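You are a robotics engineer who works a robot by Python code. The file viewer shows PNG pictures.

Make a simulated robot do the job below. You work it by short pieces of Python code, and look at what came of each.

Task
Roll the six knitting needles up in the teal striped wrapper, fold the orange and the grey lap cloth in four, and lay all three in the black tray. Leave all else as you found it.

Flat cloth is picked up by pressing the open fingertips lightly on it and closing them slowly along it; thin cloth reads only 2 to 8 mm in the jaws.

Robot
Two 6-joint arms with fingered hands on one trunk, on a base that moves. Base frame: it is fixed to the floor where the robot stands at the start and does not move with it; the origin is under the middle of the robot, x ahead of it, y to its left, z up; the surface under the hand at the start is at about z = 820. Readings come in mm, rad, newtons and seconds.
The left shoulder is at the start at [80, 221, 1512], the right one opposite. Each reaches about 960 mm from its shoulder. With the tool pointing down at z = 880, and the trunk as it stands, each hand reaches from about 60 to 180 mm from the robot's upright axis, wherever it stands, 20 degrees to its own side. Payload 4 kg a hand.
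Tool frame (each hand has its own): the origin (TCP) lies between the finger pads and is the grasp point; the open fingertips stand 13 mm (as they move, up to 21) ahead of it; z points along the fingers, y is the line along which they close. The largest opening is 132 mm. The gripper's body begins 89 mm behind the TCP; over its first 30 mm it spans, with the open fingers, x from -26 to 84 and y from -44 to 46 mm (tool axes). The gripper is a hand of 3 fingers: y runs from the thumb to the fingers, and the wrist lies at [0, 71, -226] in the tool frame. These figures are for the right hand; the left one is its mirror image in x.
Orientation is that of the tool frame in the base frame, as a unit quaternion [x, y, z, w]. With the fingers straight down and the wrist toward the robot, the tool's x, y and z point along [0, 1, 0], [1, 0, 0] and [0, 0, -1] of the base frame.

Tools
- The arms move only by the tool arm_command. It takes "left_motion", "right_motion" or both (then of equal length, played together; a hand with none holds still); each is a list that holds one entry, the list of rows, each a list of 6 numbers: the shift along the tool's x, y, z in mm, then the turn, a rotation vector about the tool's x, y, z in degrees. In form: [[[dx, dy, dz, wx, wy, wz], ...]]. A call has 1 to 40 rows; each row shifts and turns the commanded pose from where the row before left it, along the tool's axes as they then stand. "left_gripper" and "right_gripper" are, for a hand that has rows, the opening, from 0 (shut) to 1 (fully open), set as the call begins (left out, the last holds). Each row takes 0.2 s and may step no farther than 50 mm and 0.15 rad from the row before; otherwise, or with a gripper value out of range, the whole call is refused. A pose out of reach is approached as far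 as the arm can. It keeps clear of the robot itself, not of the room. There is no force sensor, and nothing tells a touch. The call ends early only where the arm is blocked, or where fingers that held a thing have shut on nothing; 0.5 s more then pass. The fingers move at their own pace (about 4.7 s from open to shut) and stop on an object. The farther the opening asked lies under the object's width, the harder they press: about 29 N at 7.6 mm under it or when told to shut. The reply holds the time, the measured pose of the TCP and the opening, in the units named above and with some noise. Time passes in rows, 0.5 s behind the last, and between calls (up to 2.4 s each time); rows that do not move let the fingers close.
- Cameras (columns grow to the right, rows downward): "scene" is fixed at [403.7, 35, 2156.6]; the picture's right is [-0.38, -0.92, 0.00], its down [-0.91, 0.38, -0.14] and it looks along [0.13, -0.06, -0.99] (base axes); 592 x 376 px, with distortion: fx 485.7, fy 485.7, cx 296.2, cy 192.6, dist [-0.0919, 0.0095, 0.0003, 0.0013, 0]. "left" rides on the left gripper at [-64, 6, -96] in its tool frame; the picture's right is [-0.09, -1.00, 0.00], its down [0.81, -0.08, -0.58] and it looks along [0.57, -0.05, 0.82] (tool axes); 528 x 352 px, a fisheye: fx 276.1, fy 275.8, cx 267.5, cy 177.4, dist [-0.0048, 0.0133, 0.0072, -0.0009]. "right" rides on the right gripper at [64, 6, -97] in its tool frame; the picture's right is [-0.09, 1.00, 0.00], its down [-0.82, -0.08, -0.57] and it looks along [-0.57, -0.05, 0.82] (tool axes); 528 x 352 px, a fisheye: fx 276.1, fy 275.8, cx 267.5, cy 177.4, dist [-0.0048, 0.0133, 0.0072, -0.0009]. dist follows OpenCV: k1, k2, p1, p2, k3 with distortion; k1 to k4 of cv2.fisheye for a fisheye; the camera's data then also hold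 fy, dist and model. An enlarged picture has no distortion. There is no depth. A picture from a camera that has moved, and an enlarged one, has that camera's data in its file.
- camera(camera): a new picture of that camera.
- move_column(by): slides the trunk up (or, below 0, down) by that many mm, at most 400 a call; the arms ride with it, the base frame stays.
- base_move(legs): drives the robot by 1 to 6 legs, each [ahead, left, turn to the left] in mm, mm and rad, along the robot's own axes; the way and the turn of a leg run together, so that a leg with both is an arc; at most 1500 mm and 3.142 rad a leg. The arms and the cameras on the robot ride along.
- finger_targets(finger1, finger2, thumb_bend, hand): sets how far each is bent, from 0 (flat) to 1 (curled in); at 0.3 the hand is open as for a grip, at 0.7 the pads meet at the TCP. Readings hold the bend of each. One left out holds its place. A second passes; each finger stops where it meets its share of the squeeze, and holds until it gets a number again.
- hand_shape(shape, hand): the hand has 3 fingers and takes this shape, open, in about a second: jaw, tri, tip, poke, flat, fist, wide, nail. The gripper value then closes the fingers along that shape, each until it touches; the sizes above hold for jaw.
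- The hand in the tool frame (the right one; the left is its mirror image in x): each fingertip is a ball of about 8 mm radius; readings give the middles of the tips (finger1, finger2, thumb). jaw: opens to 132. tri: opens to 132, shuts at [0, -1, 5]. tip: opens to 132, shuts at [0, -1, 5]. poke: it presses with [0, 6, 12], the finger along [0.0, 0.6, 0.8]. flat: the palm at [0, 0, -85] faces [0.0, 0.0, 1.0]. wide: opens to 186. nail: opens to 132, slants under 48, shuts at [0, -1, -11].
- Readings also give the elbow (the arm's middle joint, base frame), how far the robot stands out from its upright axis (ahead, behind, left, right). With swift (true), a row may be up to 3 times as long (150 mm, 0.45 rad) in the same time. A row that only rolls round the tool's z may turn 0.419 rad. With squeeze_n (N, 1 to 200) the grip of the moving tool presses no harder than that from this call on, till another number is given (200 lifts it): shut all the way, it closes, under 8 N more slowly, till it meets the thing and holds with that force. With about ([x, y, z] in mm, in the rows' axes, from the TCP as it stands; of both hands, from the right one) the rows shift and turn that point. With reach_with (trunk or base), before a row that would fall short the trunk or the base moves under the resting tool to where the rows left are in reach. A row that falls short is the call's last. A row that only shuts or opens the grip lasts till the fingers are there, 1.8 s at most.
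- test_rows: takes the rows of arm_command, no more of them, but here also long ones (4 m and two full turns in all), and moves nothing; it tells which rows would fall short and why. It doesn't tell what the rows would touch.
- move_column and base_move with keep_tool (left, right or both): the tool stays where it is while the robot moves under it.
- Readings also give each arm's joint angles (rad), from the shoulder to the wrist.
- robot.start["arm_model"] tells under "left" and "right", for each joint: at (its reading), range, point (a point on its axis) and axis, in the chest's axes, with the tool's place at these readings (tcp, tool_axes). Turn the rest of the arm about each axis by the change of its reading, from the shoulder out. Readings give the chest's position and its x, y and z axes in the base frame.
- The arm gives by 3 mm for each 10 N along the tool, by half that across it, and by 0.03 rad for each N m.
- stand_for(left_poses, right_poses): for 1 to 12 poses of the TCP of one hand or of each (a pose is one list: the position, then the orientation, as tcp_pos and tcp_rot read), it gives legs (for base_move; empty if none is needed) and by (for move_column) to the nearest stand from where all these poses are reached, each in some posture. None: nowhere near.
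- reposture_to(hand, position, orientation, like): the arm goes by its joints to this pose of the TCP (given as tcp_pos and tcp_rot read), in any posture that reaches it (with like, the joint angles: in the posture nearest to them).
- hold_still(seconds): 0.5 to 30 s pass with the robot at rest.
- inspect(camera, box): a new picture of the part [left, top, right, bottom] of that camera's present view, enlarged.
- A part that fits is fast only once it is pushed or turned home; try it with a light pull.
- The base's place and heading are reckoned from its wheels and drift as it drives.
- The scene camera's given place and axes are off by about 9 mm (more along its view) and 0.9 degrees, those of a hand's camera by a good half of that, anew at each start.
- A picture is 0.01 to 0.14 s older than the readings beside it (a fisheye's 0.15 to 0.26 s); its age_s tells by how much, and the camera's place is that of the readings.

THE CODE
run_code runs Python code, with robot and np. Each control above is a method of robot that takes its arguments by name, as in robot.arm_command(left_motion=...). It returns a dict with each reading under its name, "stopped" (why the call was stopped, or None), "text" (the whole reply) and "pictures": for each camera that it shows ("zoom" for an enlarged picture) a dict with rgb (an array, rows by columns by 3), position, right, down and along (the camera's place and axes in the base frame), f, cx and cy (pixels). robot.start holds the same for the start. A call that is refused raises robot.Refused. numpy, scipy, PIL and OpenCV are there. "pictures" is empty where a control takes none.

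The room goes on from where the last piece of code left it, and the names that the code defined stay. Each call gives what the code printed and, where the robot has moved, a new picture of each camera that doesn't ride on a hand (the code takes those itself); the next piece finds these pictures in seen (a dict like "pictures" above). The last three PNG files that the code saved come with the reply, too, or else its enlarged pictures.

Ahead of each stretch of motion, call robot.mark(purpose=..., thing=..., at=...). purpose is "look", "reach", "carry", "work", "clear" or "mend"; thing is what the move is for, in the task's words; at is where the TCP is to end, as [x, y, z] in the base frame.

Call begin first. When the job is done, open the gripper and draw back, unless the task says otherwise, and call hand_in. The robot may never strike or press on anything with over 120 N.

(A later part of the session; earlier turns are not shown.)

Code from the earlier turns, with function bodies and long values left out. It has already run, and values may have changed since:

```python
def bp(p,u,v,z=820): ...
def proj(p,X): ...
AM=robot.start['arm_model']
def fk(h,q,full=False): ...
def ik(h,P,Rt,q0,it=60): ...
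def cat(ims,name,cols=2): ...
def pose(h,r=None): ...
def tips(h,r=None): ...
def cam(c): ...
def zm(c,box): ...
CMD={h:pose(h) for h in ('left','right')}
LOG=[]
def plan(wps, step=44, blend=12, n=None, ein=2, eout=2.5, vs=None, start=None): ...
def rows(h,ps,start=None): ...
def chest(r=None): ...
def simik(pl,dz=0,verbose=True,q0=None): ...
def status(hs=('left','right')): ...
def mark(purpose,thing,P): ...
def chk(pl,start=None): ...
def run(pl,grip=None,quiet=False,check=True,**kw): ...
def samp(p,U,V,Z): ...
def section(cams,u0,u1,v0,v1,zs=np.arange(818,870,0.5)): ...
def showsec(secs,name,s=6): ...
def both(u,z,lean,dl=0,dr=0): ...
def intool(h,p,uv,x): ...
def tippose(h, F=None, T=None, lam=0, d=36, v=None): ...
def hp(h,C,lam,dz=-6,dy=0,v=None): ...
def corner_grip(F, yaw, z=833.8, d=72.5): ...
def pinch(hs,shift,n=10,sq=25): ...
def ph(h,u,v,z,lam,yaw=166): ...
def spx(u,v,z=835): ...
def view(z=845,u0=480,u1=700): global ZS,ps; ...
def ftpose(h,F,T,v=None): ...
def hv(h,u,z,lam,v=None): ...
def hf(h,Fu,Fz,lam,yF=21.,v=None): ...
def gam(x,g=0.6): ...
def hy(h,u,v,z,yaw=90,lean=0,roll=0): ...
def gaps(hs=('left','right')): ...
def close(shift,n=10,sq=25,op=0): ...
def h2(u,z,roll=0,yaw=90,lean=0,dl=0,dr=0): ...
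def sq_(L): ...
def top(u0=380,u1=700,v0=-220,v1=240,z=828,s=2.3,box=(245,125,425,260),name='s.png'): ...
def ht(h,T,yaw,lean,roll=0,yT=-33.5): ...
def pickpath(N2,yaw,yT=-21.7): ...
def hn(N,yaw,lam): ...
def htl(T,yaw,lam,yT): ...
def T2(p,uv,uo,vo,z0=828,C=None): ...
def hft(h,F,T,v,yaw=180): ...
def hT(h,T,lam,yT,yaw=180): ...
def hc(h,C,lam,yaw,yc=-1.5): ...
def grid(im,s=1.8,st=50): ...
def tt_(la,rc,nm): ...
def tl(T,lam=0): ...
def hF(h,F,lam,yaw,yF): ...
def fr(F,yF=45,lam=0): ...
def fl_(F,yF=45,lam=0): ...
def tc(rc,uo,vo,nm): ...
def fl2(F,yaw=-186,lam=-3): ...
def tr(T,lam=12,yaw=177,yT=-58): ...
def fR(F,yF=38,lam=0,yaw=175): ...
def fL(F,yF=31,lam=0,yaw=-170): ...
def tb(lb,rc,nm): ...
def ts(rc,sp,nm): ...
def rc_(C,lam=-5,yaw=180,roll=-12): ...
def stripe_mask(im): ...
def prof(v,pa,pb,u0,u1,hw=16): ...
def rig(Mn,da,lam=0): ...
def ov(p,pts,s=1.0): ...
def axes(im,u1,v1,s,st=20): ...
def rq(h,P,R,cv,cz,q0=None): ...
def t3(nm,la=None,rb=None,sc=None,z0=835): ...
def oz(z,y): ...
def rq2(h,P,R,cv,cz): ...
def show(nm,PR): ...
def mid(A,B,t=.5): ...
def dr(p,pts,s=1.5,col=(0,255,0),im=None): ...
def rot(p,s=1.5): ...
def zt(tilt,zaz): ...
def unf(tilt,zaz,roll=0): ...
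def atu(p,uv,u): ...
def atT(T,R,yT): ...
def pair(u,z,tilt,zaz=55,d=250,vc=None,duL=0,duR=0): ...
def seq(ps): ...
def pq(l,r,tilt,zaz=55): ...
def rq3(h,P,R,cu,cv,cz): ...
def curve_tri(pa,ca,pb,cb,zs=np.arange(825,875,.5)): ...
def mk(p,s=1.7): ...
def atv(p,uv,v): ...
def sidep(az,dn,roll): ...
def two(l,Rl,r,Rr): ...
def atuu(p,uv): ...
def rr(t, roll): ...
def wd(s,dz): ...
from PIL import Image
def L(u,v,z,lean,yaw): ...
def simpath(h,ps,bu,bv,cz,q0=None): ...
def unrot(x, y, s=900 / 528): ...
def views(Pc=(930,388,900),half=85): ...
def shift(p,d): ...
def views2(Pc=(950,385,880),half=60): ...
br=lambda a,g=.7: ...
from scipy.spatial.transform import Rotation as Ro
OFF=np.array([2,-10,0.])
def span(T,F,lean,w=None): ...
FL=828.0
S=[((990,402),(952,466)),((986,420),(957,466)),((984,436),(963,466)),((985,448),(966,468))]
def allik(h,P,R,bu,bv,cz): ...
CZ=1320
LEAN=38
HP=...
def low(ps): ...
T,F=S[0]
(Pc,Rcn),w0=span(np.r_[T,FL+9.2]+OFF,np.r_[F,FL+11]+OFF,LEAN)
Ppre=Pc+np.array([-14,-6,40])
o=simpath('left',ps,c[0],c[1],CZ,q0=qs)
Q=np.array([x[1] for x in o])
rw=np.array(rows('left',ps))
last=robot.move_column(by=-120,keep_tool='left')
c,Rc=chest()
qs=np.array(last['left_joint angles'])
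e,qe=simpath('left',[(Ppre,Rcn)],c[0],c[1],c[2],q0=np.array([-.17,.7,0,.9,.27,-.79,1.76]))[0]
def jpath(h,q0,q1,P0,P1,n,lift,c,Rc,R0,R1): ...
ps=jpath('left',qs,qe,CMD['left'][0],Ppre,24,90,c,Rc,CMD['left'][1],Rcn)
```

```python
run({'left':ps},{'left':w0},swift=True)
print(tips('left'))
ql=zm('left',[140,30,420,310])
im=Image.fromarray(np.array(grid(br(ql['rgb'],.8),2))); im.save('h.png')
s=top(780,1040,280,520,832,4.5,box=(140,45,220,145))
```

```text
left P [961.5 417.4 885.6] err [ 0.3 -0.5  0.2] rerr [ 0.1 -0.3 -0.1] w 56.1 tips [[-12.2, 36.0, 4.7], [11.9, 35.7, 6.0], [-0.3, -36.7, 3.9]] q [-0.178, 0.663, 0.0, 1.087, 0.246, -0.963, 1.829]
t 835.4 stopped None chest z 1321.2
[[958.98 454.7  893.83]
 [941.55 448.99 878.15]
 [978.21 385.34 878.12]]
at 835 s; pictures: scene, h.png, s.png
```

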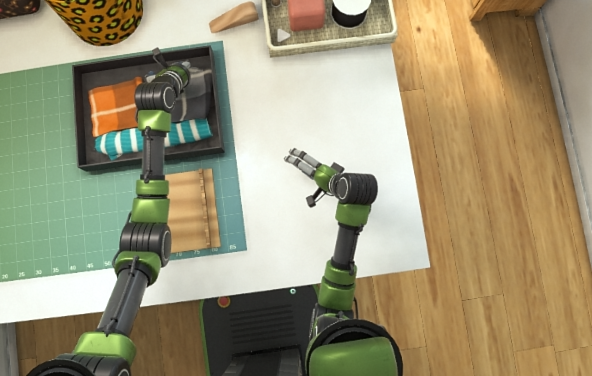

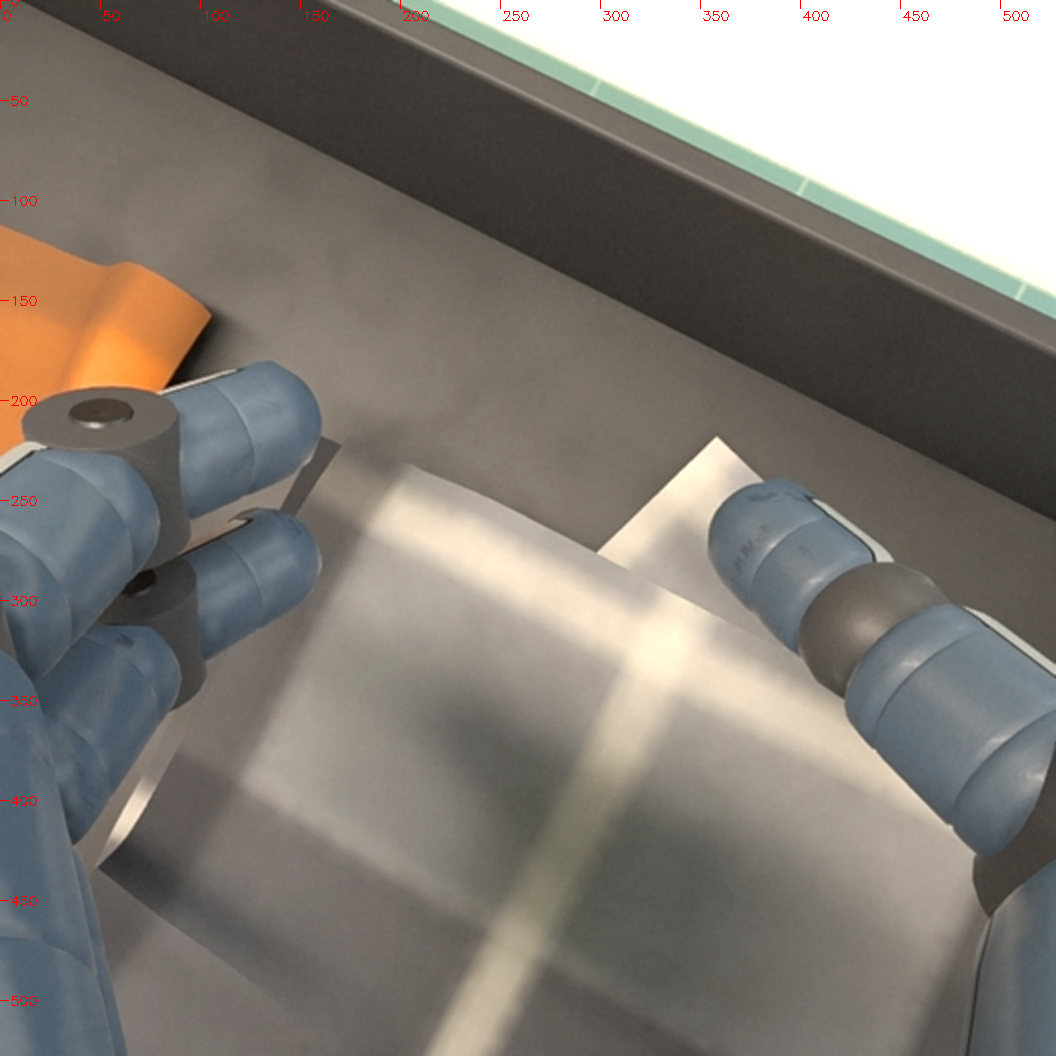

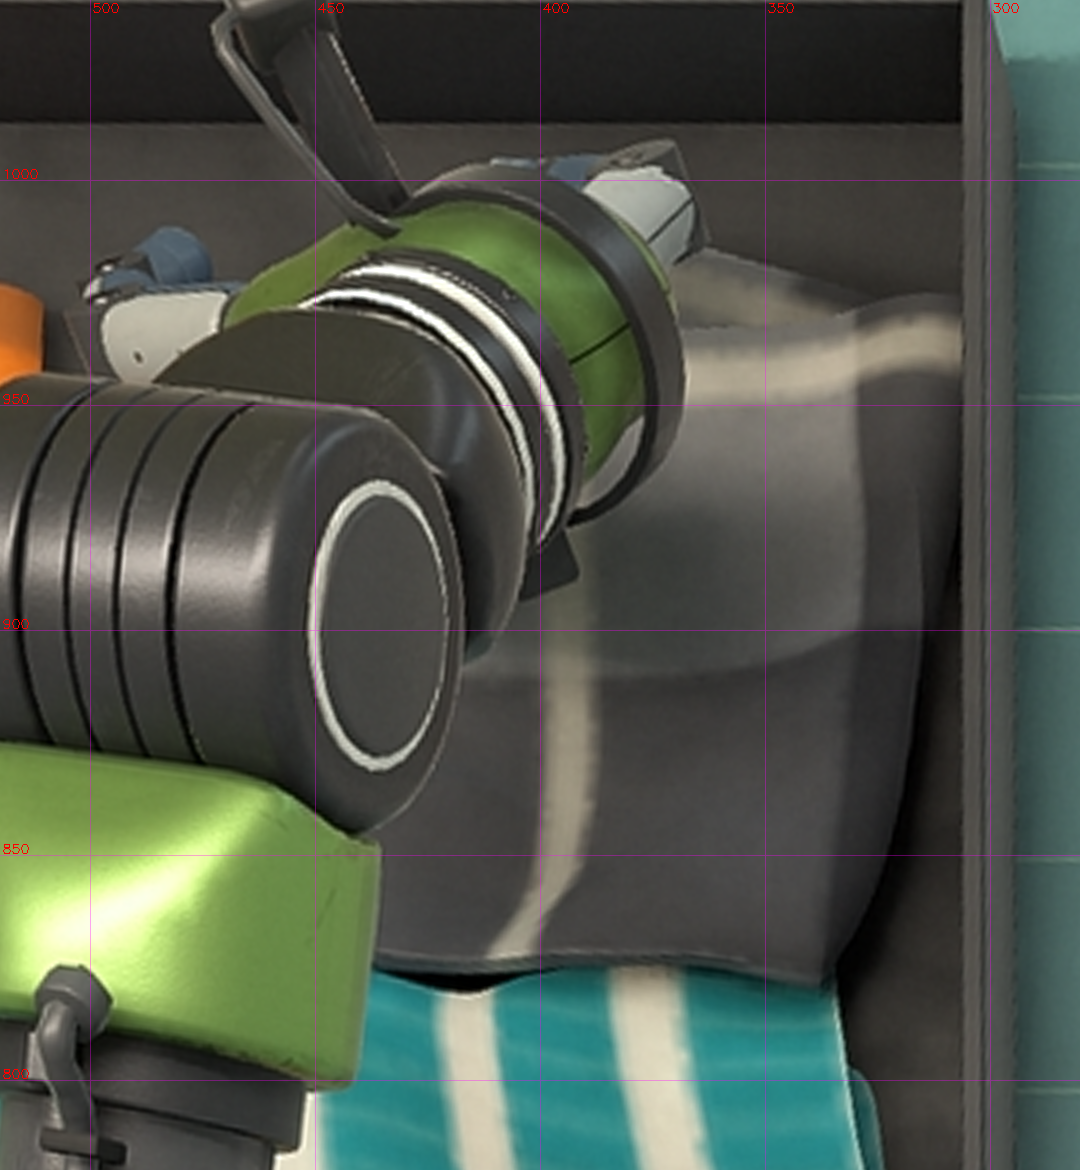

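```python
for nm,uv,z in [("K'",(358,218),830),('junction',(299,276),831),('K',(175,218),833),('K near',(161,218),829),('outer end mid',(345,302),834),('inner end',(378,240),830),('wall foot a',(40,20),828),('wall foot b',(528,260),828)]:
    print(nm,np.round(bp(ql,*uv,z),1),np.round(bp(ql,*uv,z+4),1))
print(proj(ql,tips('left')), ql['position'])
print('rim',bp(ql,230,33,882),bp(ql,528,190,882))
```

```text
K' [1000.6  394.5  830. ] [999.4 394.9 834. ]
junction [968.6 404.7 831. ] [968.2 404.9 835. ]
K [966.3 460.5 833. ] [965.9 459.3 837. ]
K near [963.9 467.  829. ] [963.6 465.7 833. ]
outer end mid [967.5 384.3 834. ] [967.1 385.  838. ]
inner end [996.2 383.4 830. ] [995.1 384.1 834. ]
wall foot a [1017.6  558.6  828. ] [1016.1  555.2  832. ]
wall foot b [1016.2  327.8  828. ] [1014.7  329.7  832. ]
[[132.01 204.14]
 [137.54 276.57]
 [388.   265.94]] [ 951.53  411.21 1001.25]
rim [1018.2   457.73  882.  ] [1013.49  362.13  882.  ]
at 835 s; pictures: none, as the robot has not moved
```

```python
def span(T,F,lean):
    T=np.array(T,float);F=np.array(F,float); D=np.linalg.norm(F-T)
    g=np.sqrt(D**2-12.2**2-1.2**2); w=g-16.3
    t=np.array([-.3,-g/2-.5,4.2]); f=np.array([11.9,g/2-.5,5.4])
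    a=(f-t)/D; zt_=np.array([0,0,1.]); b=zt_-a*(a@zt_); b/=np.linalg.norm(b); At=np.c_[a,b,np.cross(a,b)]
    a2=(F-T)/D; dn=np.array([0,0,-1.]); b2=dn-a2*(a2@dn); b2/=np.linalg.norm(b2); c2=np.cross(a2,b2)
    s=-1 if c2[0]<0 else 1
    b3=np.cos(np.radians(lean))*b2+np.sin(np.radians(lean))*s*c2
    R=np.c_[a2,b3,np.cross(a2,b3)]@At.T
    return (T-R@t,R),w
PRESS=1.0
(Pc,Rcn),w0=span((991,389.5,FL+9.2-PRESS),(955.5,454,FL+10.6-PRESS),LEAN); print(Pc,w0)
mark('mend','grey lap cloth',Pc)
pl=plan({'left':[(Pc+[0,0,14],Rcn),(Pc,Rcn)]},step=10,blend=3,vs=[1,.5]); print(len(pl['left'])); simik(pl)
run(pl,{'left':w0})
print(tips('left'))
ql=zm('left',[140,60,420,340])
Image.fromarray(np.array(grid(br(ql['rgb'],.8),2))).save('h.png')
```

```text
[975.   421.93 844.24] 56.309778955730195
9
left n 9 max err 0.2 at 4 qmin [-0.17  0.68  0.    0.83  0.26 -0.94  1.71] qmax [-0.16  0.74  0.    1.04  0.32 -0.81  1.82] dq 0.05
left P [976.3 421.  847.1] err [ 1.2 -0.9  2.9] rerr [-0.3 -0.5 -0. ] w 55.8 tips [[-12.2, 36.0, 4.7], [11.9, 35.7, 6.0], [-0.3, -36.7, 3.9]] q [-0.161, 0.716, 0.0, 0.883, 0.319, -0.829, 1.719]
t 837.4 stopped None chest z 1321.3
[[974.77 458.39 855.36]
 [957.18 453.16 839.68]
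 [992.1  388.54 839.59]]
at 837 s; pictures: scene, h.png
```

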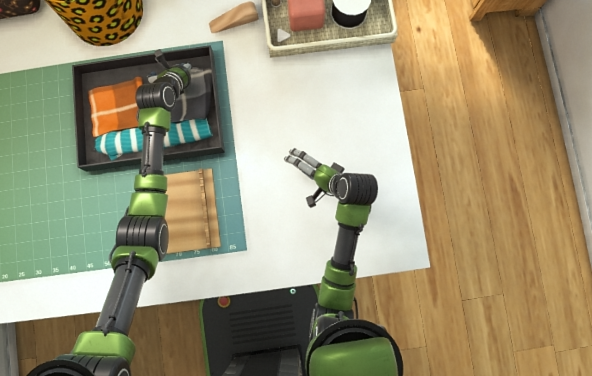

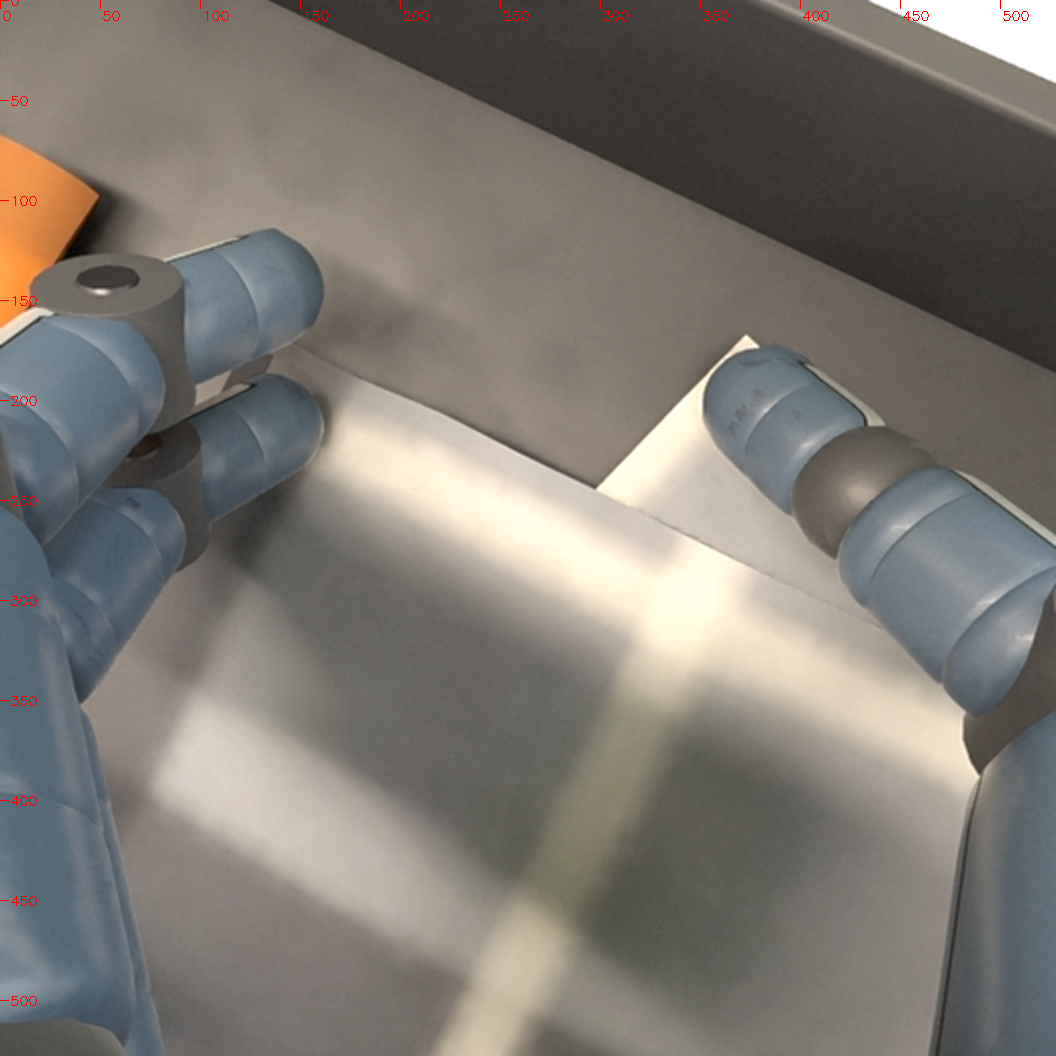

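```python
for l in LOG[-3:]: print(l['left_fingertips'],l['left_bend'],l['left_tcp_pos'])
a=zm('left',[170,125,270,225]); b=zm('left',[290,120,390,220])
cat([np.array(grid(br(a['rgb'],.9),1.7)),np.array(grid(a['rgb']*0+b['rgb'],1.7))],'h.png')
```

```text
[[-12.0, 20.1, 4.3], [12.1, 20.2, 4.1], [-0.1, -20.1, 3.8]] [0.63, 0.63, 0.63] [870.1, 156.4, 918.7]
[[-12.2, 36.0, 4.7], [11.9, 35.7, 6.0], [-0.3, -36.7, 3.9]] [0.53, 0.53, 0.53] [1035.9, 135.8, 885.6]
[[-12.2, 36.0, 4.7], [11.9, 35.7, 6.0], [-0.3, -36.7, 3.9]] [0.53, 0.53, 0.53] [1051.1, 135.3, 847.1]
at 837 s; pictures: h.png
```

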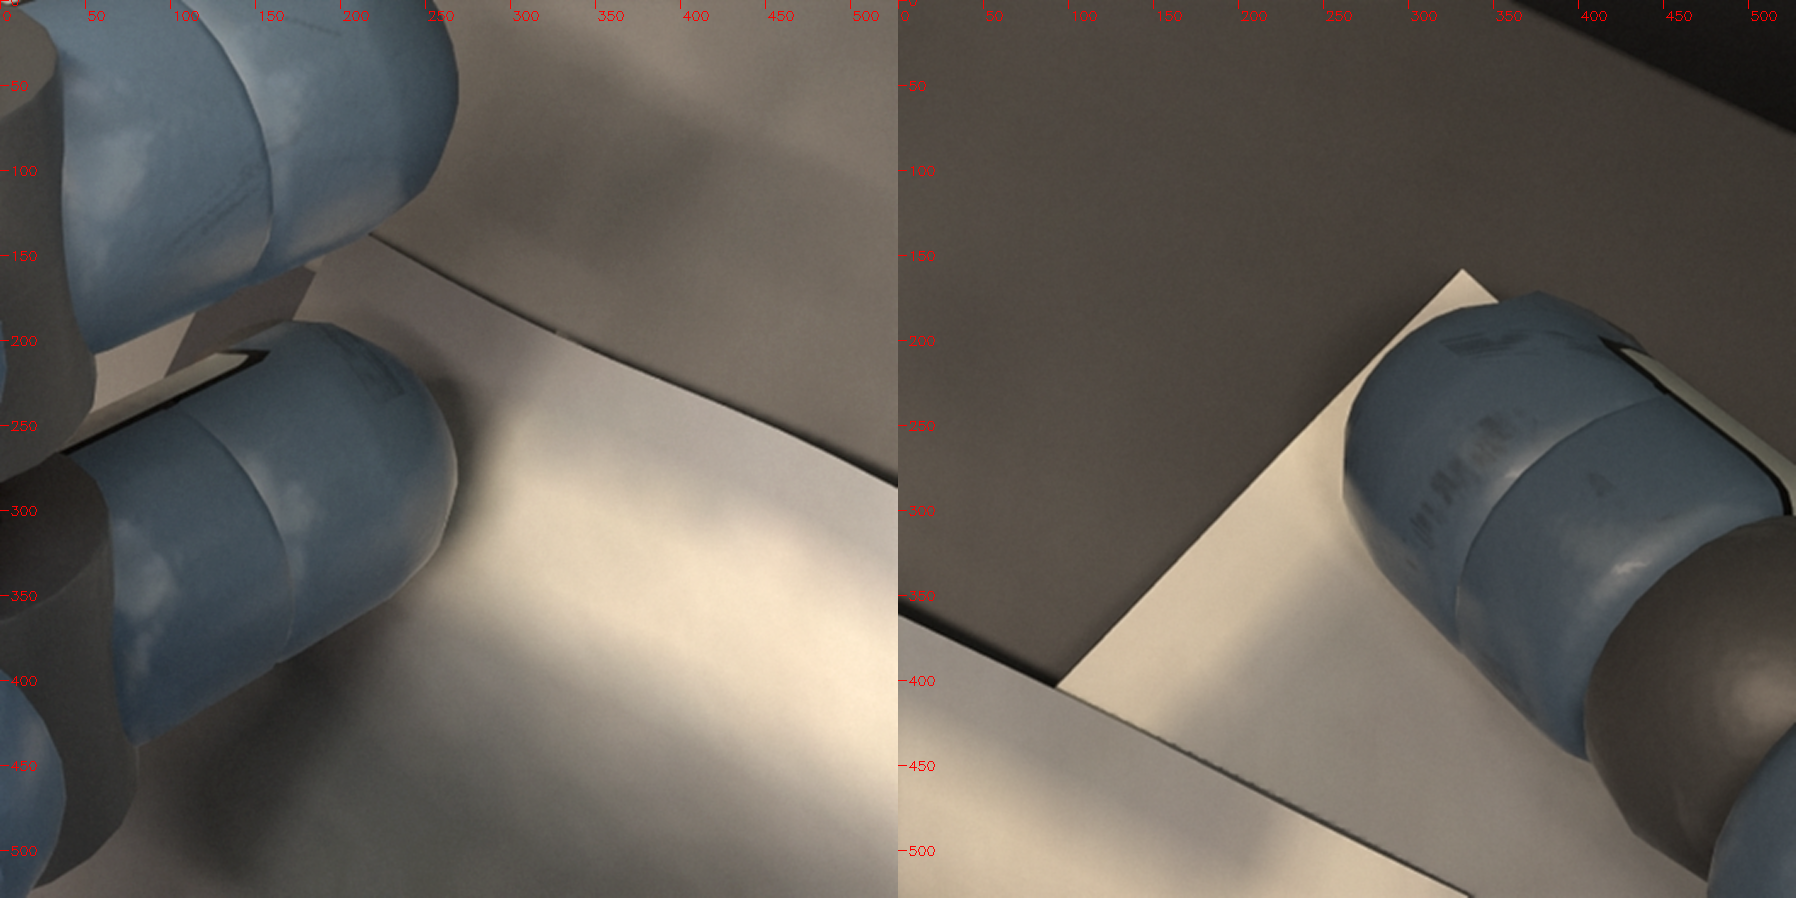

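```python
ZT,ZF=835.0,838.6
(P1,R1),w1=span((990.5,390,ZT),(954.8,454.5,ZF),LEAN)
run({'left':[mid(CMD['left'],(P1,R1),.5),(P1,R1)]})
print(tips('left'))
a=zm('left',[170,125,270,225]); b=zm('left',[290,120,390,220])
cat([np.array(grid(br(a['rgb'],.9),1.7)),np.array(grid(a['rgb']*0+b['rgb'],1.7))],'h.png')
```

```text
left P [976.6 420.7 847.9] err [ 2.  -1.6  3.8] rerr [-0.4 -0.6 -0.2] w 55.8 tips [[-12.2, 36.0, 4.7], [11.9, 35.7, 6.0], [-0.3, -36.7, 3.9]] q [-0.166, 0.73, 0.0, 0.862, 0.291, -0.836, 1.73]
t 838.3 stopped None chest z 1321.2
[[975.16 457.86 857.03]
 [957.39 452.98 841.43]
 [992.32 388.4  839.47]]
at 838 s; pictures: scene, h.png
```

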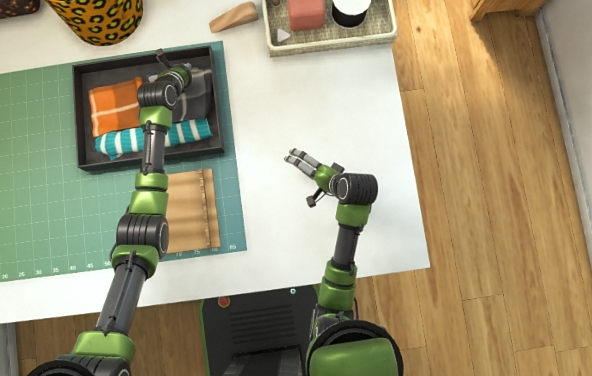

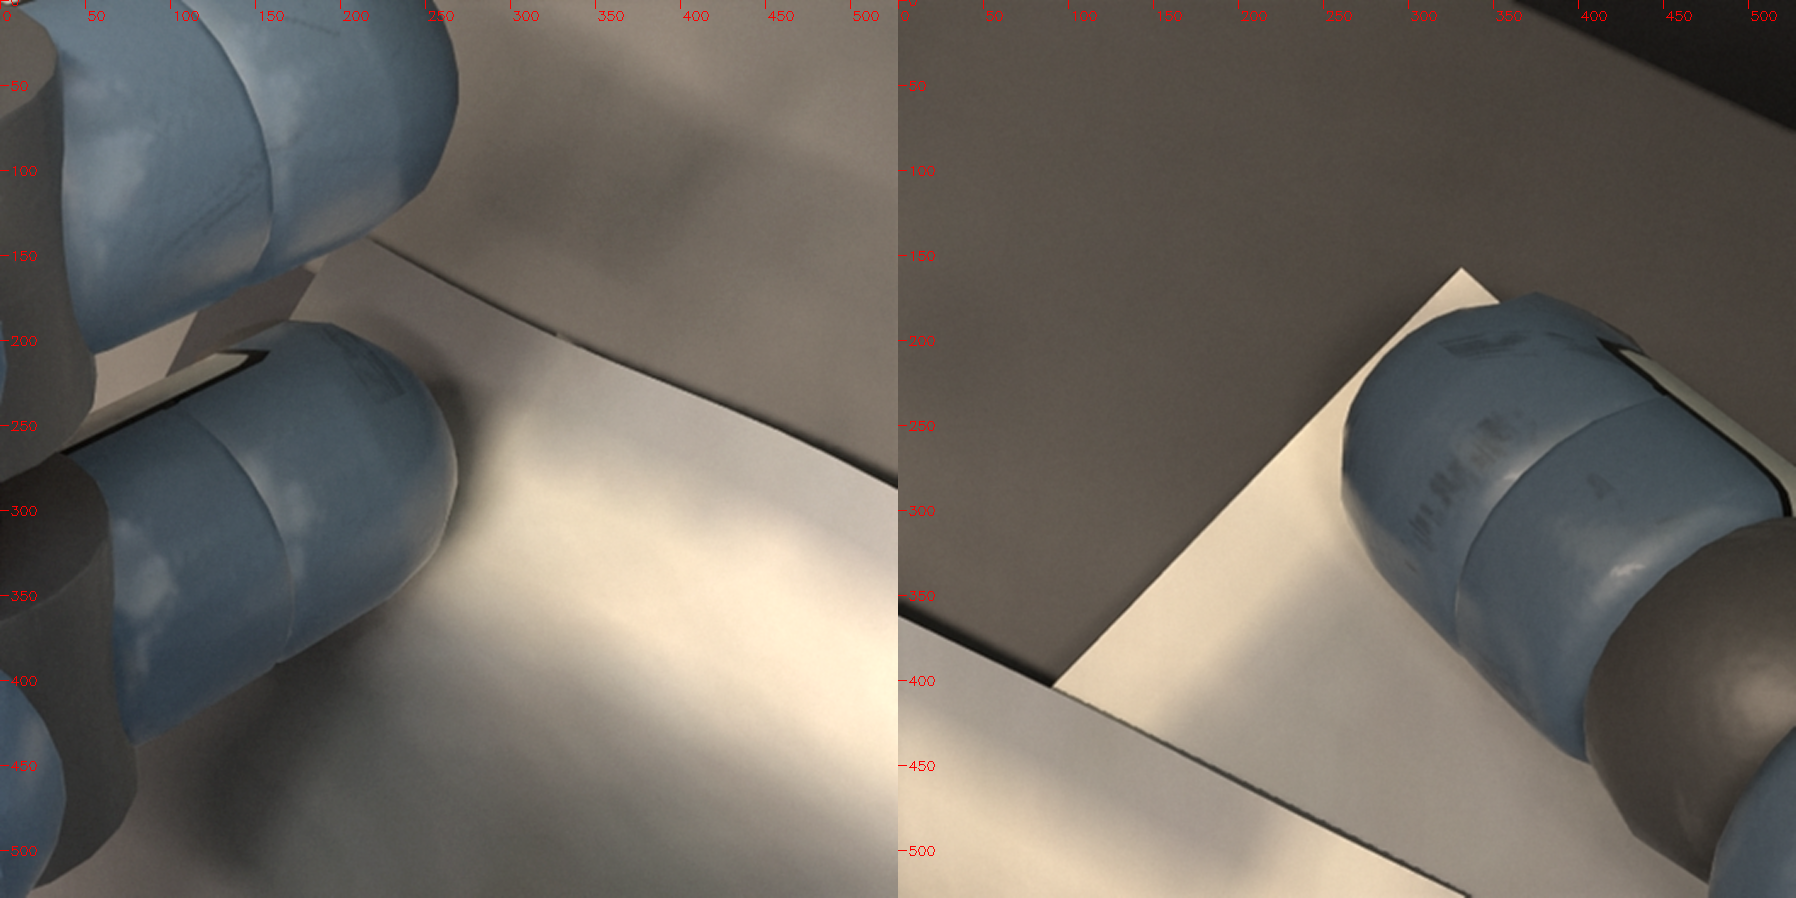

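```python
ZT,ZF=836.4,838.1
def step(T,F,fr=(.5,.85,1,1),pre=None):
    (P1,R1),w1=span(np.r_[T,ZT],np.r_[F,ZF],LEAN); A=CMD['left']
    ps=[mid(A,(P1,R1),t) for t in fr]
    run({'left':ps},{'left':w1}); print('w',round(w1,1)); print(tips('left'))
    ql=zm('left',[140,60,420,340]); Image.fromarray(np.array(grid(br(ql['rgb'],.8),2))).save('h.png'); return ql
(P1,R1),w1=span((991,389.5,ZT),(955.5,454,ZF),LEAN)
run({'left':[(P1,R1)]},quiet=True)
ql=step((988,405),(960,454))
```

```text
STOPPED time_s: 841.0
left_tcp_pos: [1055.0, 143.2, 847.3]
left_tcp_rot: [-0.01, 0.944, 0.097, 0.315]
left_grip_width: 40.5
left_shape: jaw
left_bend: [0.59, 0.58, 0.58]
left_fingertips: [[-11.6, 27.0, 4.3], [11.8, 28.3, 4.9], [0.4, -27.7, 3.8]]
left_joint angles: [-0.154, 0.737, 0.0, 0.853, 0.298, -0.862, 1.689]
left_elbow: [603.0, 317.0, 1069.0]
right_tcp_pos: [654.5, -85.3, 899.5]
right_tcp_rot: [0.417, 0.727, 0.473, 0.272]
right_grip_width: 24.9
right_shape: jaw
right_bend: [0.62, 0.63, 0.62]
right_fingertips: [[11.9, 19.8, 5.3], [-12.1, 19.9, 4.8], [-0.1, -22.0, 4.0]]
right_joint angles: [0.311, -0.087, 0.0, 2.1, 0.419, -1.782, -0.988]
right_elbow: [230.0, 9.0, 944.0]
left joints allow a turn about the tool's z of: [0.698, -0.698]
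trunk travel left (down, up): [-574.0, 266.0]
robot x, y, heading: [210.5, 247.5, -0.284]
stands out: [870.0, 290.0, 300.0, 380.0]
chest position: [213.6, 245.2, 1321.2]
chest axes: [[0.9593, -0.2823, -0.0023], [0.2823, 0.9593, 0.0004], [0.0021, -0.0011, 1.0]]
stopped in row 4 (left hand): the held thing left the tool; the commanded pose is now the measured one
left P [977.9 429.7 847.3] err [0. 0. 0.] rerr [0. 0. 0.] w 40.5 tips [[-11.6, 27.0, 4.3], [11.8, 28.3, 4.9], [0.4, -27.7, 3.8]] q [-0.154, 0.737, 0.0, 0.853, 0.298, -0.862, 1.689]
t 841.0 stopped stopped in row 4 (left hand): the held thing left the tool; the commanded pose is now the measured one chest z 1321.2
w 38.8
[[979.92 458.11 855.63]
 [961.47 455.39 841.43]
 [989.02 405.36 839.19]]
at 841 s; pictures: scene, h.png
```

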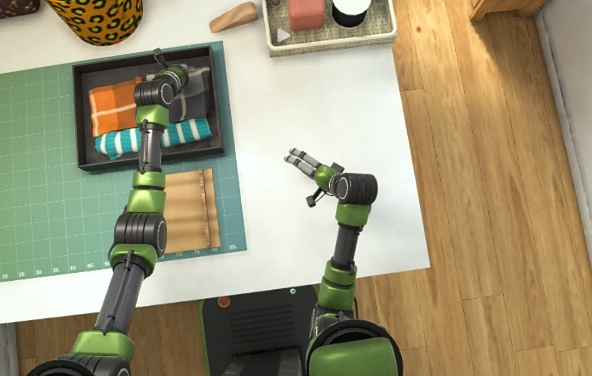

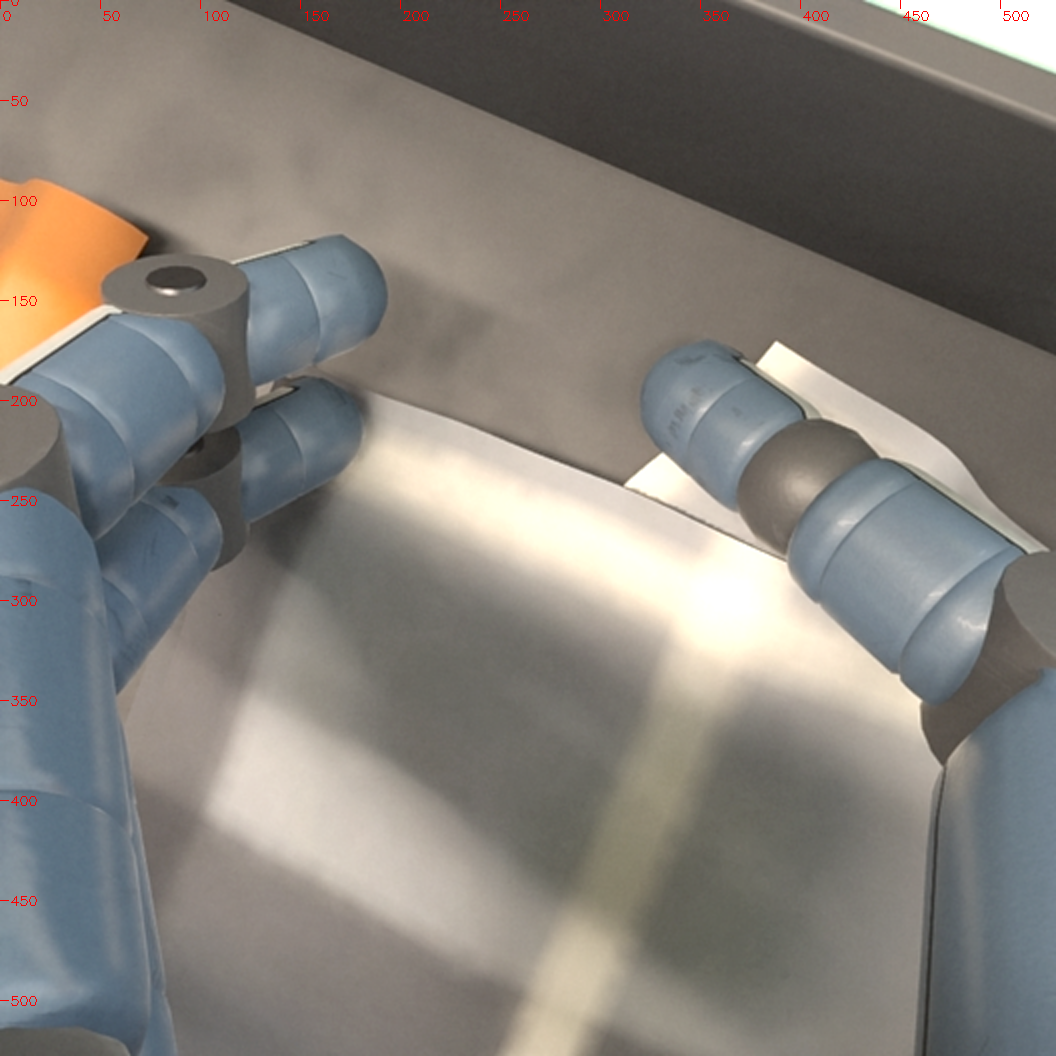

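```python
for nm,uv,z in [("K'",(388,170),830),('junction',(312,243),831),('K',(153,184),833),('outer end mid',(365,263),834),('inner end',(470,222),831),('wall foot b',(528,176),828)]:
    print(nm,np.round(bp(ql,*uv,z),1),np.round(bp(ql,*uv,z+4),1))
a=zm('left',[170,125,270,225]); b=zm('left',[290,120,410,240])
cat([np.array(grid(br(a['rgb'],.9),1.7)),np.array(grid(b['rgb'],1.7))],'h.png')
p=cam('right'); z=zm('right',[190,120,360,290]); Image.fromarray(np.array(grid(br(z['rgb'],.9),2))).save('s.png')
```

```text
K' [1002.8  398.7  830. ] [1001.8  399.3  834. ]
junction [972.1 410.6 831. ] [972.1 410.9 835. ]
K [968.  465.2 833. ] [968.1 463.8 837. ]
outer end mid [973.2 394.  834. ] [973.1 394.8 838. ]
inner end [997.7 370.6 831. ] [996.9 372.1 835. ]
wall foot b [1018.2  359.9  828. ] [1016.8  361.7  832. ]
at 841 s; pictures: h.png, s.png
```

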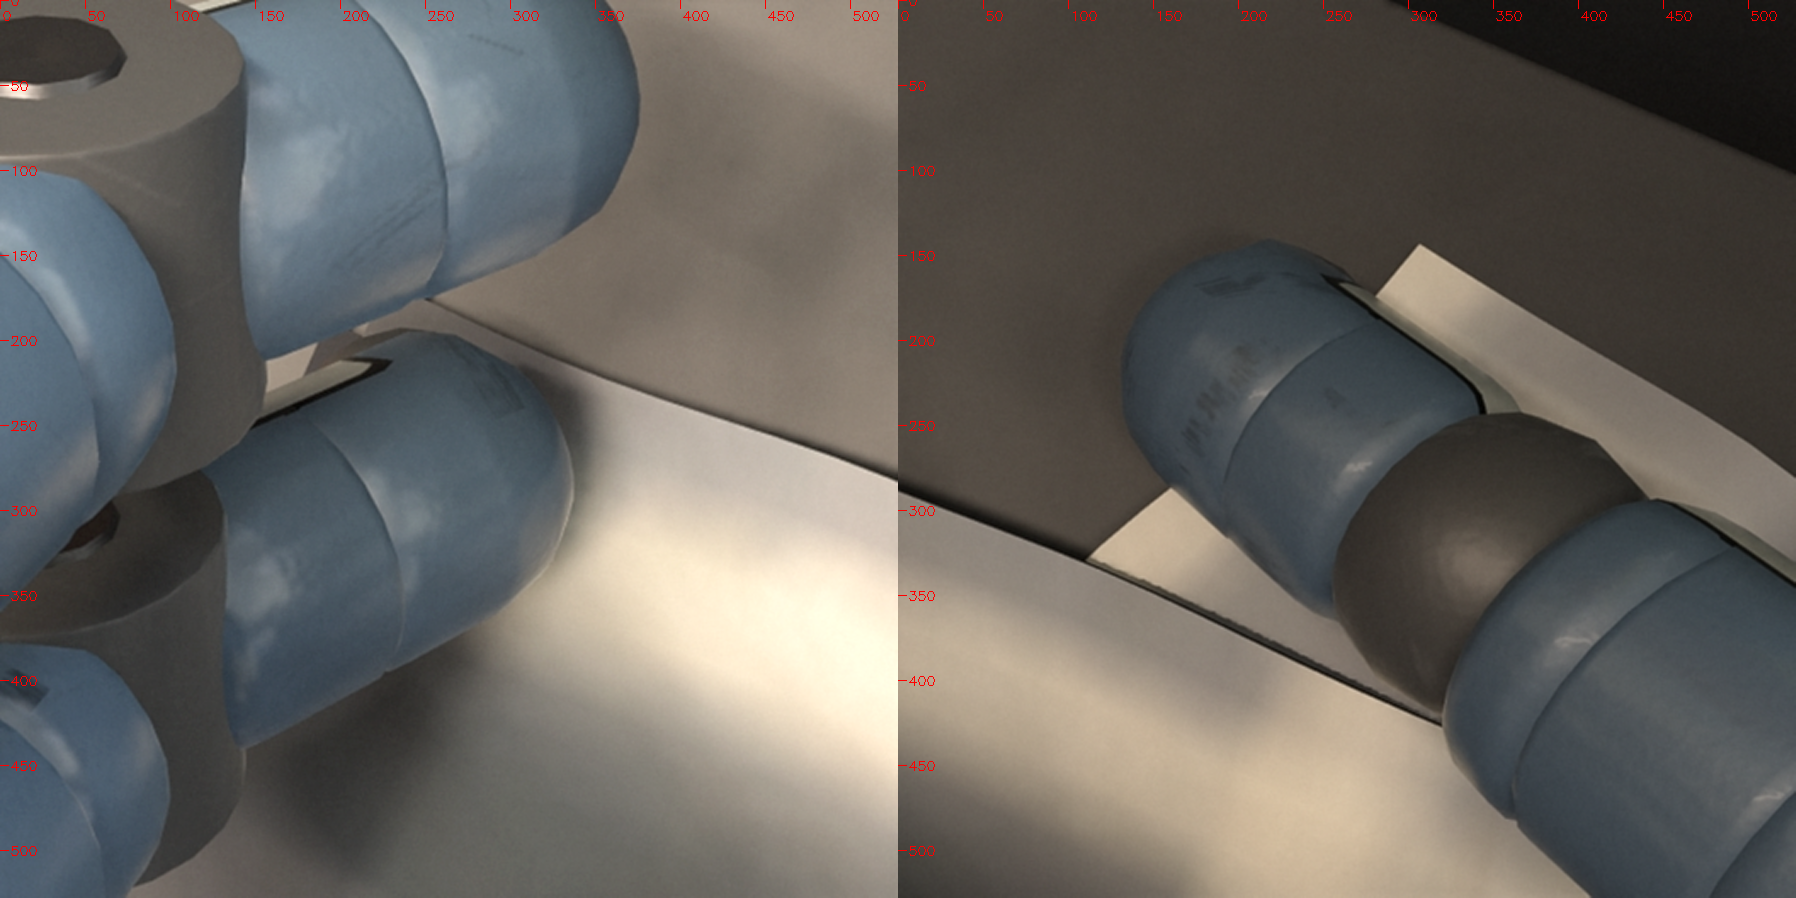

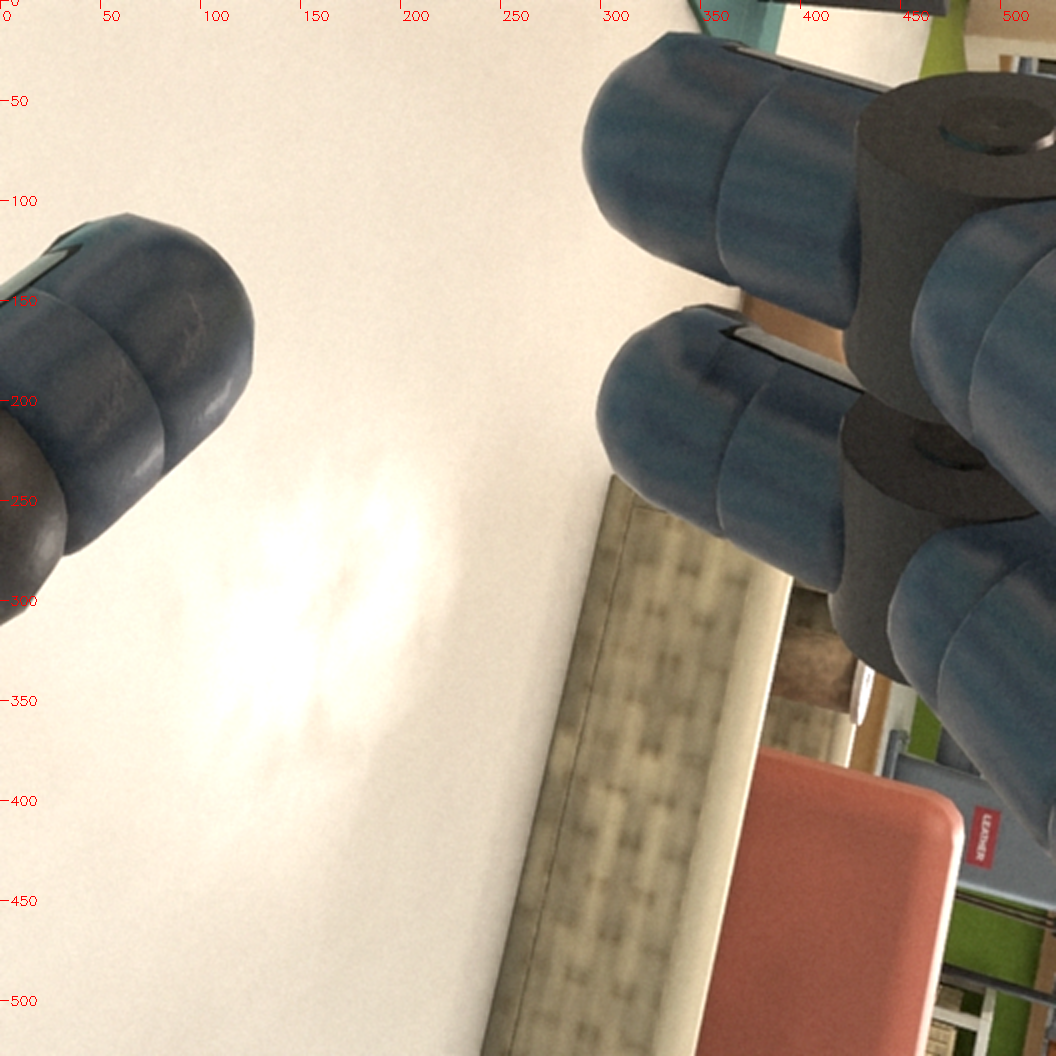

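```python
c,Rc=chest()
S2=[((991.5,388.5),(957,459)),((991,408),(962,459)),((991,428),(968,459)),((992,440),(971,461))]
for lean in (0,4,8):
  for cz in (1260,1230,1200,1170):
    out=[]
    for T,F in S2[::3]:
        (P,R),w=span(np.r_[T,837],np.r_[F,838.5],lean)
        o=simpath('left',[(P,R)],c[0],c[1],cz,q0=np.array([-.15,1.0,0,.7,.3,-1.3,1.8])); out.append((float(round(o[0][0],1)),o[0][1].round(2).tolist()))
    print(lean,cz,out)
def armpts(h,q,cz):
    _,_,pts,_=fk(h,q,True); return np.array([c[0],c[1],cz])+pts@Rc.T
for P,R in [((654,101,900),unf(66,46)),((640,80,920),unf(85,40)),((600,60,920),unf(85,40)),((600,60,900),unf(90,40))]:
    for cz in (1321,1200):
        e,q=simpath('right',[(np.array(P,float),R)],c[0],c[1],cz)[0]; print(P,cz,round(e,1),q.round(2),armpts('right',q,cz)[[1,3,5]].round().tolist())
```

```text
0 1260 [(53.9, [-0.03, 1.3, 0.0, 0.03, 0.64, -1.17, 1.73]), (66.6, [-0.01, 1.31, 0.0, 0.03, 0.58, -1.18, 1.81])]
0 1230 [(46.8, [-0.03, 1.34, 0.0, 0.03, 0.64, -1.2, 1.75]), (59.8, [-0.01, 1.35, 0.0, 0.03, 0.58, -1.21, 1.82])]
0 1200 [(41.0, [-0.03, 1.38, 0.0, 0.03, 0.63, -1.23, 1.77]), (54.1, [-0.01, 1.39, 0.0, 0.03, 0.57, -1.25, 1.84])]
0 1170 [(36.3, [-0.03, 1.42, 0.0, 0.03, 0.63, -1.26, 1.79]), (49.6, [-0.01, 1.42, 0.0, 0.03, 0.57, -1.28, 1.86])]
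4 1260 [(40.2, [-0.04, 1.3, 0.0, 0.03, 0.63, -1.11, 1.69]), (55.6, [-0.02, 1.31, 0.0, 0.03, 0.54, -1.13, 1.79])]
4 1230 [(33.0, [-0.04, 1.34, 0.0, 0.03, 0.62, -1.14, 1.71]), (48.7, [-0.02, 1.35, 0.0, 0.03, 0.54, -1.16, 1.81])]
4 1200 [(27.1, [-0.04, 1.38, 0.0, 0.03, 0.62, -1.18, 1.74]), (43.0, [-0.02, 1.39, 0.0, 0.03, 0.54, -1.2, 1.83])]
4 1170 [(22.3, [-0.04, 1.42, 0.0, 0.03, 0.62, -1.21, 1.76]), (38.5, [-0.02, 1.43, 0.0, 0.03, 0.53, -1.23, 1.85])]
8 1260 [(26.8, [-0.05, 1.29, 0.0, 0.03, 0.62, -1.05, 1.66]), (44.9, [-0.04, 1.31, 0.0, 0.03, 0.51, -1.08, 1.78])]
8 1230 [(19.4, [-0.05, 1.33, 0.0, 0.03, 0.62, -1.08, 1.68]), (37.8, [-0.04, 1.35, 0.0, 0.03, 0.5, -1.11, 1.8])]
8 1200 [(11.2, [-0.05, 1.38, 0.0, 0.03, 0.61, -1.11, 1.7]), (32.0, [-0.04, 1.38, 0.0, 0.03, 0.5, -1.15, 1.82])]
8 1170 [(8.4, [-0.05, 1.32, 0.0, 0.23, 0.58, -1.24, 1.78]), (27.5, [-0.04, 1.42, 0.0, 0.03, 0.5, -1.19, 1.84])]
(654, 101, 900) 1321 0.0 [ 0.3  -0.07  0.    2.09  0.41 -1.78 -0.98] [[212.0, 78.0, 1321.0], [222.0, 75.0, 944.0], [531.0, -27.0, 1056.0]]
(654, 101, 900) 1200 38.9 [ 0.31  0.1   0.    2.3   0.49 -2.01 -0.8 ] [[212.0, 78.0, 1200.0], [284.0, 54.0, 831.0], [530.0, -27.0, 1058.0]]
(640, 80, 920) 1321 0.0 [ 0.48 -0.22  0.    2.08  0.71 -1.52 -1.09] [[212.0, 78.0, 1321.0], [174.0, 98.0, 947.0], [472.0, -61.0, 1010.0]]
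(640, 80, 920) 1200 0.0 [ 0.48 -0.09  0.    2.34  0.74 -1.82 -0.83] [[212.0, 78.0, 1200.0], [218.0, 75.0, 823.0], [473.0, -61.0, 1010.0]]
(600, 60, 920) 1321 0.0 [ 0.61 -0.28  0.    2.14  0.75 -1.6  -1.2 ] [[212.0, 78.0, 1321.0], [157.0, 117.0, 950.0], [432.0, -80.0, 1010.0]]
(600, 60, 920) 1200 0.0 [ 0.61 -0.15  0.    2.4   0.8  -1.89 -0.91] [[212.0, 78.0, 1200.0], [198.0, 88.0, 824.0], [433.0, -81.0, 1010.0]]
(600, 60, 900) 1321 0.0 [ 0.64 -0.3   0.    2.04  0.84 -1.51 -1.3 ] [[212.0, 78.0, 1321.0], [153.0, 123.0, 951.0], [427.0, -85.0, 971.0]]
(600, 60, 900) 1200 0.0 [ 0.64 -0.21  0.    2.33  0.86 -1.76 -1.01] [[212.0, 78.0, 1200.0], [179.0, 103.0, 825.0], [427.0, -85.0, 971.0]]
at 841 s; pictures: none, as the robot has not moved
```

```python
def simpath2(h,ps,cc,yaw,q0):
    Rc=Ro.from_euler('z',yaw,degrees=True).as_matrix(); q=np.array(q0,float); out=[]
    for P,R in ps:
        q,e=ik(h,Rc.T@(P-np.array(cc,float)),Rc.T@R,q,80); out.append((float(round(e,1)),q.copy()))
    return out
for yaw in (-45,-55,-65):
  for cz in (1321,1290):
    ps_=[span(np.r_[T,837],np.r_[F,838.5],0)[0] for T,F in S2[::3]]
    o=simpath2('left',ps_,(90,303,cz),yaw,[1.0,1.0,0,.7,.3,-1.3,1.8]); print(yaw,cz,[(e,q.round(2).tolist()) for e,q in o])
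Ph=np.array([925,425,905.]); Rh=CMD['left'][1]
q=np.array(last['left_joint angles'])
for cc,yaw in [((145,303,1321),0),((90,303,1321),0),((90,303,1321),-20),((90,303,1321),-40),((90,303,1321),-55)]:
    e,q=simpath2('left',[(Ph,Rh)],cc,yaw,q)[0]; print(cc,yaw,e,q.round(2))
sc=cam('scene'); z=zm('scene',[170,250,400,376]); Image.fromarray(np.array(grid(br(z['rgb'],.6),2))).save('s.png')
print(last['stands out'])
```

```text
-45 1321 [(0.0, [0.91, 0.98, 0.0, 0.48, 0.66, -1.38, 1.65]), (11.2, [0.93, 1.04, 0.0, 0.37, 0.61, -1.35, 1.69])]
-45 1290 [(0.0, [0.91, 0.94, 0.0, 0.64, 0.65, -1.48, 1.73]), (0.1, [0.93, 1.1, 0.0, 0.35, 0.62, -1.37, 1.7])]
-55 1321 [(0.0, [1.14, 0.91, 0.0, 0.62, 0.66, -1.47, 1.64]), (0.7, [1.16, 1.13, 0.0, 0.18, 0.64, -1.3, 1.57])]
-55 1290 [(0.1, [1.14, 0.89, 0.0, 0.74, 0.66, -1.55, 1.71]), (0.2, [1.16, 1.0, 0.0, 0.54, 0.61, -1.48, 1.71])]
-65 1321 [(0.1, [1.38, 0.92, 0.0, 0.61, 0.66, -1.51, 1.59]), (2.7, [1.4, 1.11, 0.0, 0.24, 0.63, -1.36, 1.54])]
-65 1290 [(0.0, [1.38, 0.9, 0.0, 0.74, 0.66, -1.59, 1.66]), (0.0, [1.4, 1.02, 0.0, 0.51, 0.61, -1.51, 1.65])]
(145, 303, 1321) 0 0.0 [-0.19  0.58  0.    1.29  0.23 -1.13  1.81]
(90, 303, 1321) 0 0.2 [-0.18  0.76  0.    0.98  0.26 -1.    1.75]
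(90, 303, 1321) -20 0.0 [ 0.22  0.51  0.    1.4   0.27 -1.18  1.76]
(90, 303, 1321) -40 0.2 [ 0.68  0.36  0.    1.64  0.33 -1.3   1.68]
(90, 303, 1321) -55 0.0 [ 1.06  0.31  0.    1.72  0.4  -1.36  1.59]
[870.0, 290.0, 300.0, 380.0]
at 841 s; pictures: s.png
```

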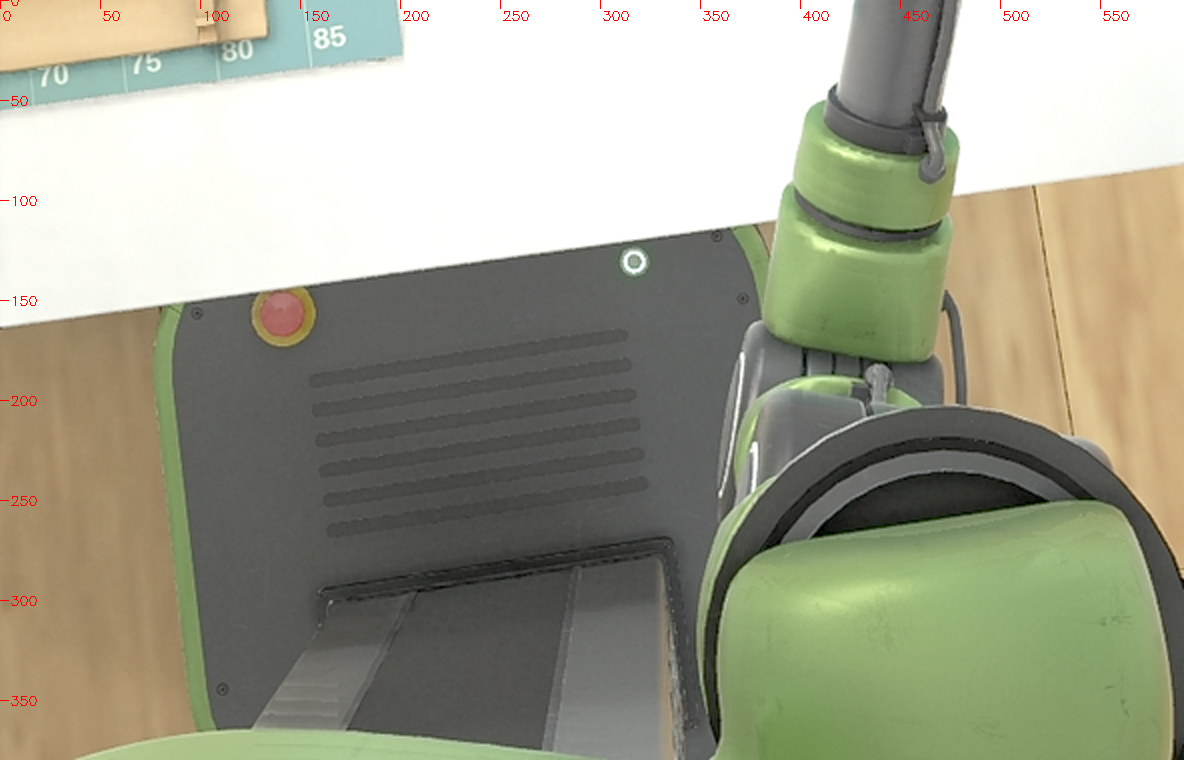

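```python
(Pv,Rv),wv=span(np.r_[S2[0][0],837],np.r_[S2[0][1],838.5],0); print(Pv,wv)
mark('mend','grey lap cloth',Pv)
P0,R0=CMD['left']; Rm=mid((P0,R0),(Pv,Rv),.15)[1]
pl=plan({'left':[(P0+[-2,0,22],R0),(np.array([930,425,905.]),Rm)]},step=20,blend=6); simik(pl)
run(pl,{'left':wv})
last=robot.base_move(legs=[[-40,0,0],[0,0,-0.96]],keep_tool='left'); print(last['stopped'])
for h in ('left','right'): CMD[h]=pose(h)
status(); print(chest())
ql=zm('left',[130,20,430,320]); Image.fromarray(np.array(grid(br(ql['rgb'],.8),2))).save('h.png')
```

```text
[979.72 425.79 842.53] 61.24011864834874
left n 7 max err 0.1 at 0 qmin [-0.15  0.65  0.    0.83  0.29 -1.19  1.68] qmax [-0.15  0.75  0.    1.2   0.3  -0.86  1.82] dq 0.09
left P [929.7 425.2 903.3] err [-0.3  0.2 -1.7] rerr [-0.1 -0.1  0.3] w 61.5 tips [[-12.2, 37.9, 4.8], [12.2, 38.1, 5.0], [0.3, -40.0, 4.6]] q [-0.155, 0.632, 0.0, 1.239, 0.29, -1.194, 1.827]
t 843.1 stopped None chest z 1321.2
None
left P [932.4 408.1 903.1] err [0. 0. 0.] rerr [0. 0. 0.] w 61.5 tips [[-12.2, 37.9, 4.8], [12.2, 38.1, 5.0], [0.3, -40.0, 4.6]] q [1.103, 0.347, 0.0, 1.703, 0.45, -1.471, 1.63]
right P [ 219.9 -238.8  899.8] err [0. 0. 0.] rerr [0. 0. 0.] w 24.9 tips [[11.9, 19.8, 5.3], [-12.1, 19.9, 4.8], [-0.1, -22.0, 4.0]] q [0.311, -0.086, 0.0, 2.098, 0.419, -1.782, -0.988]
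t 852.3 stopped None chest z 1321.2
(array([  99.19,  300.18, 1321.2 ]), array([[ 0.55,  0.84,  0.  ],
       [-0.84,  0.55, -0.  ],
       [-0.  , -0.  ,  1.  ]]))
at 852 s; pictures: scene, h.png
```

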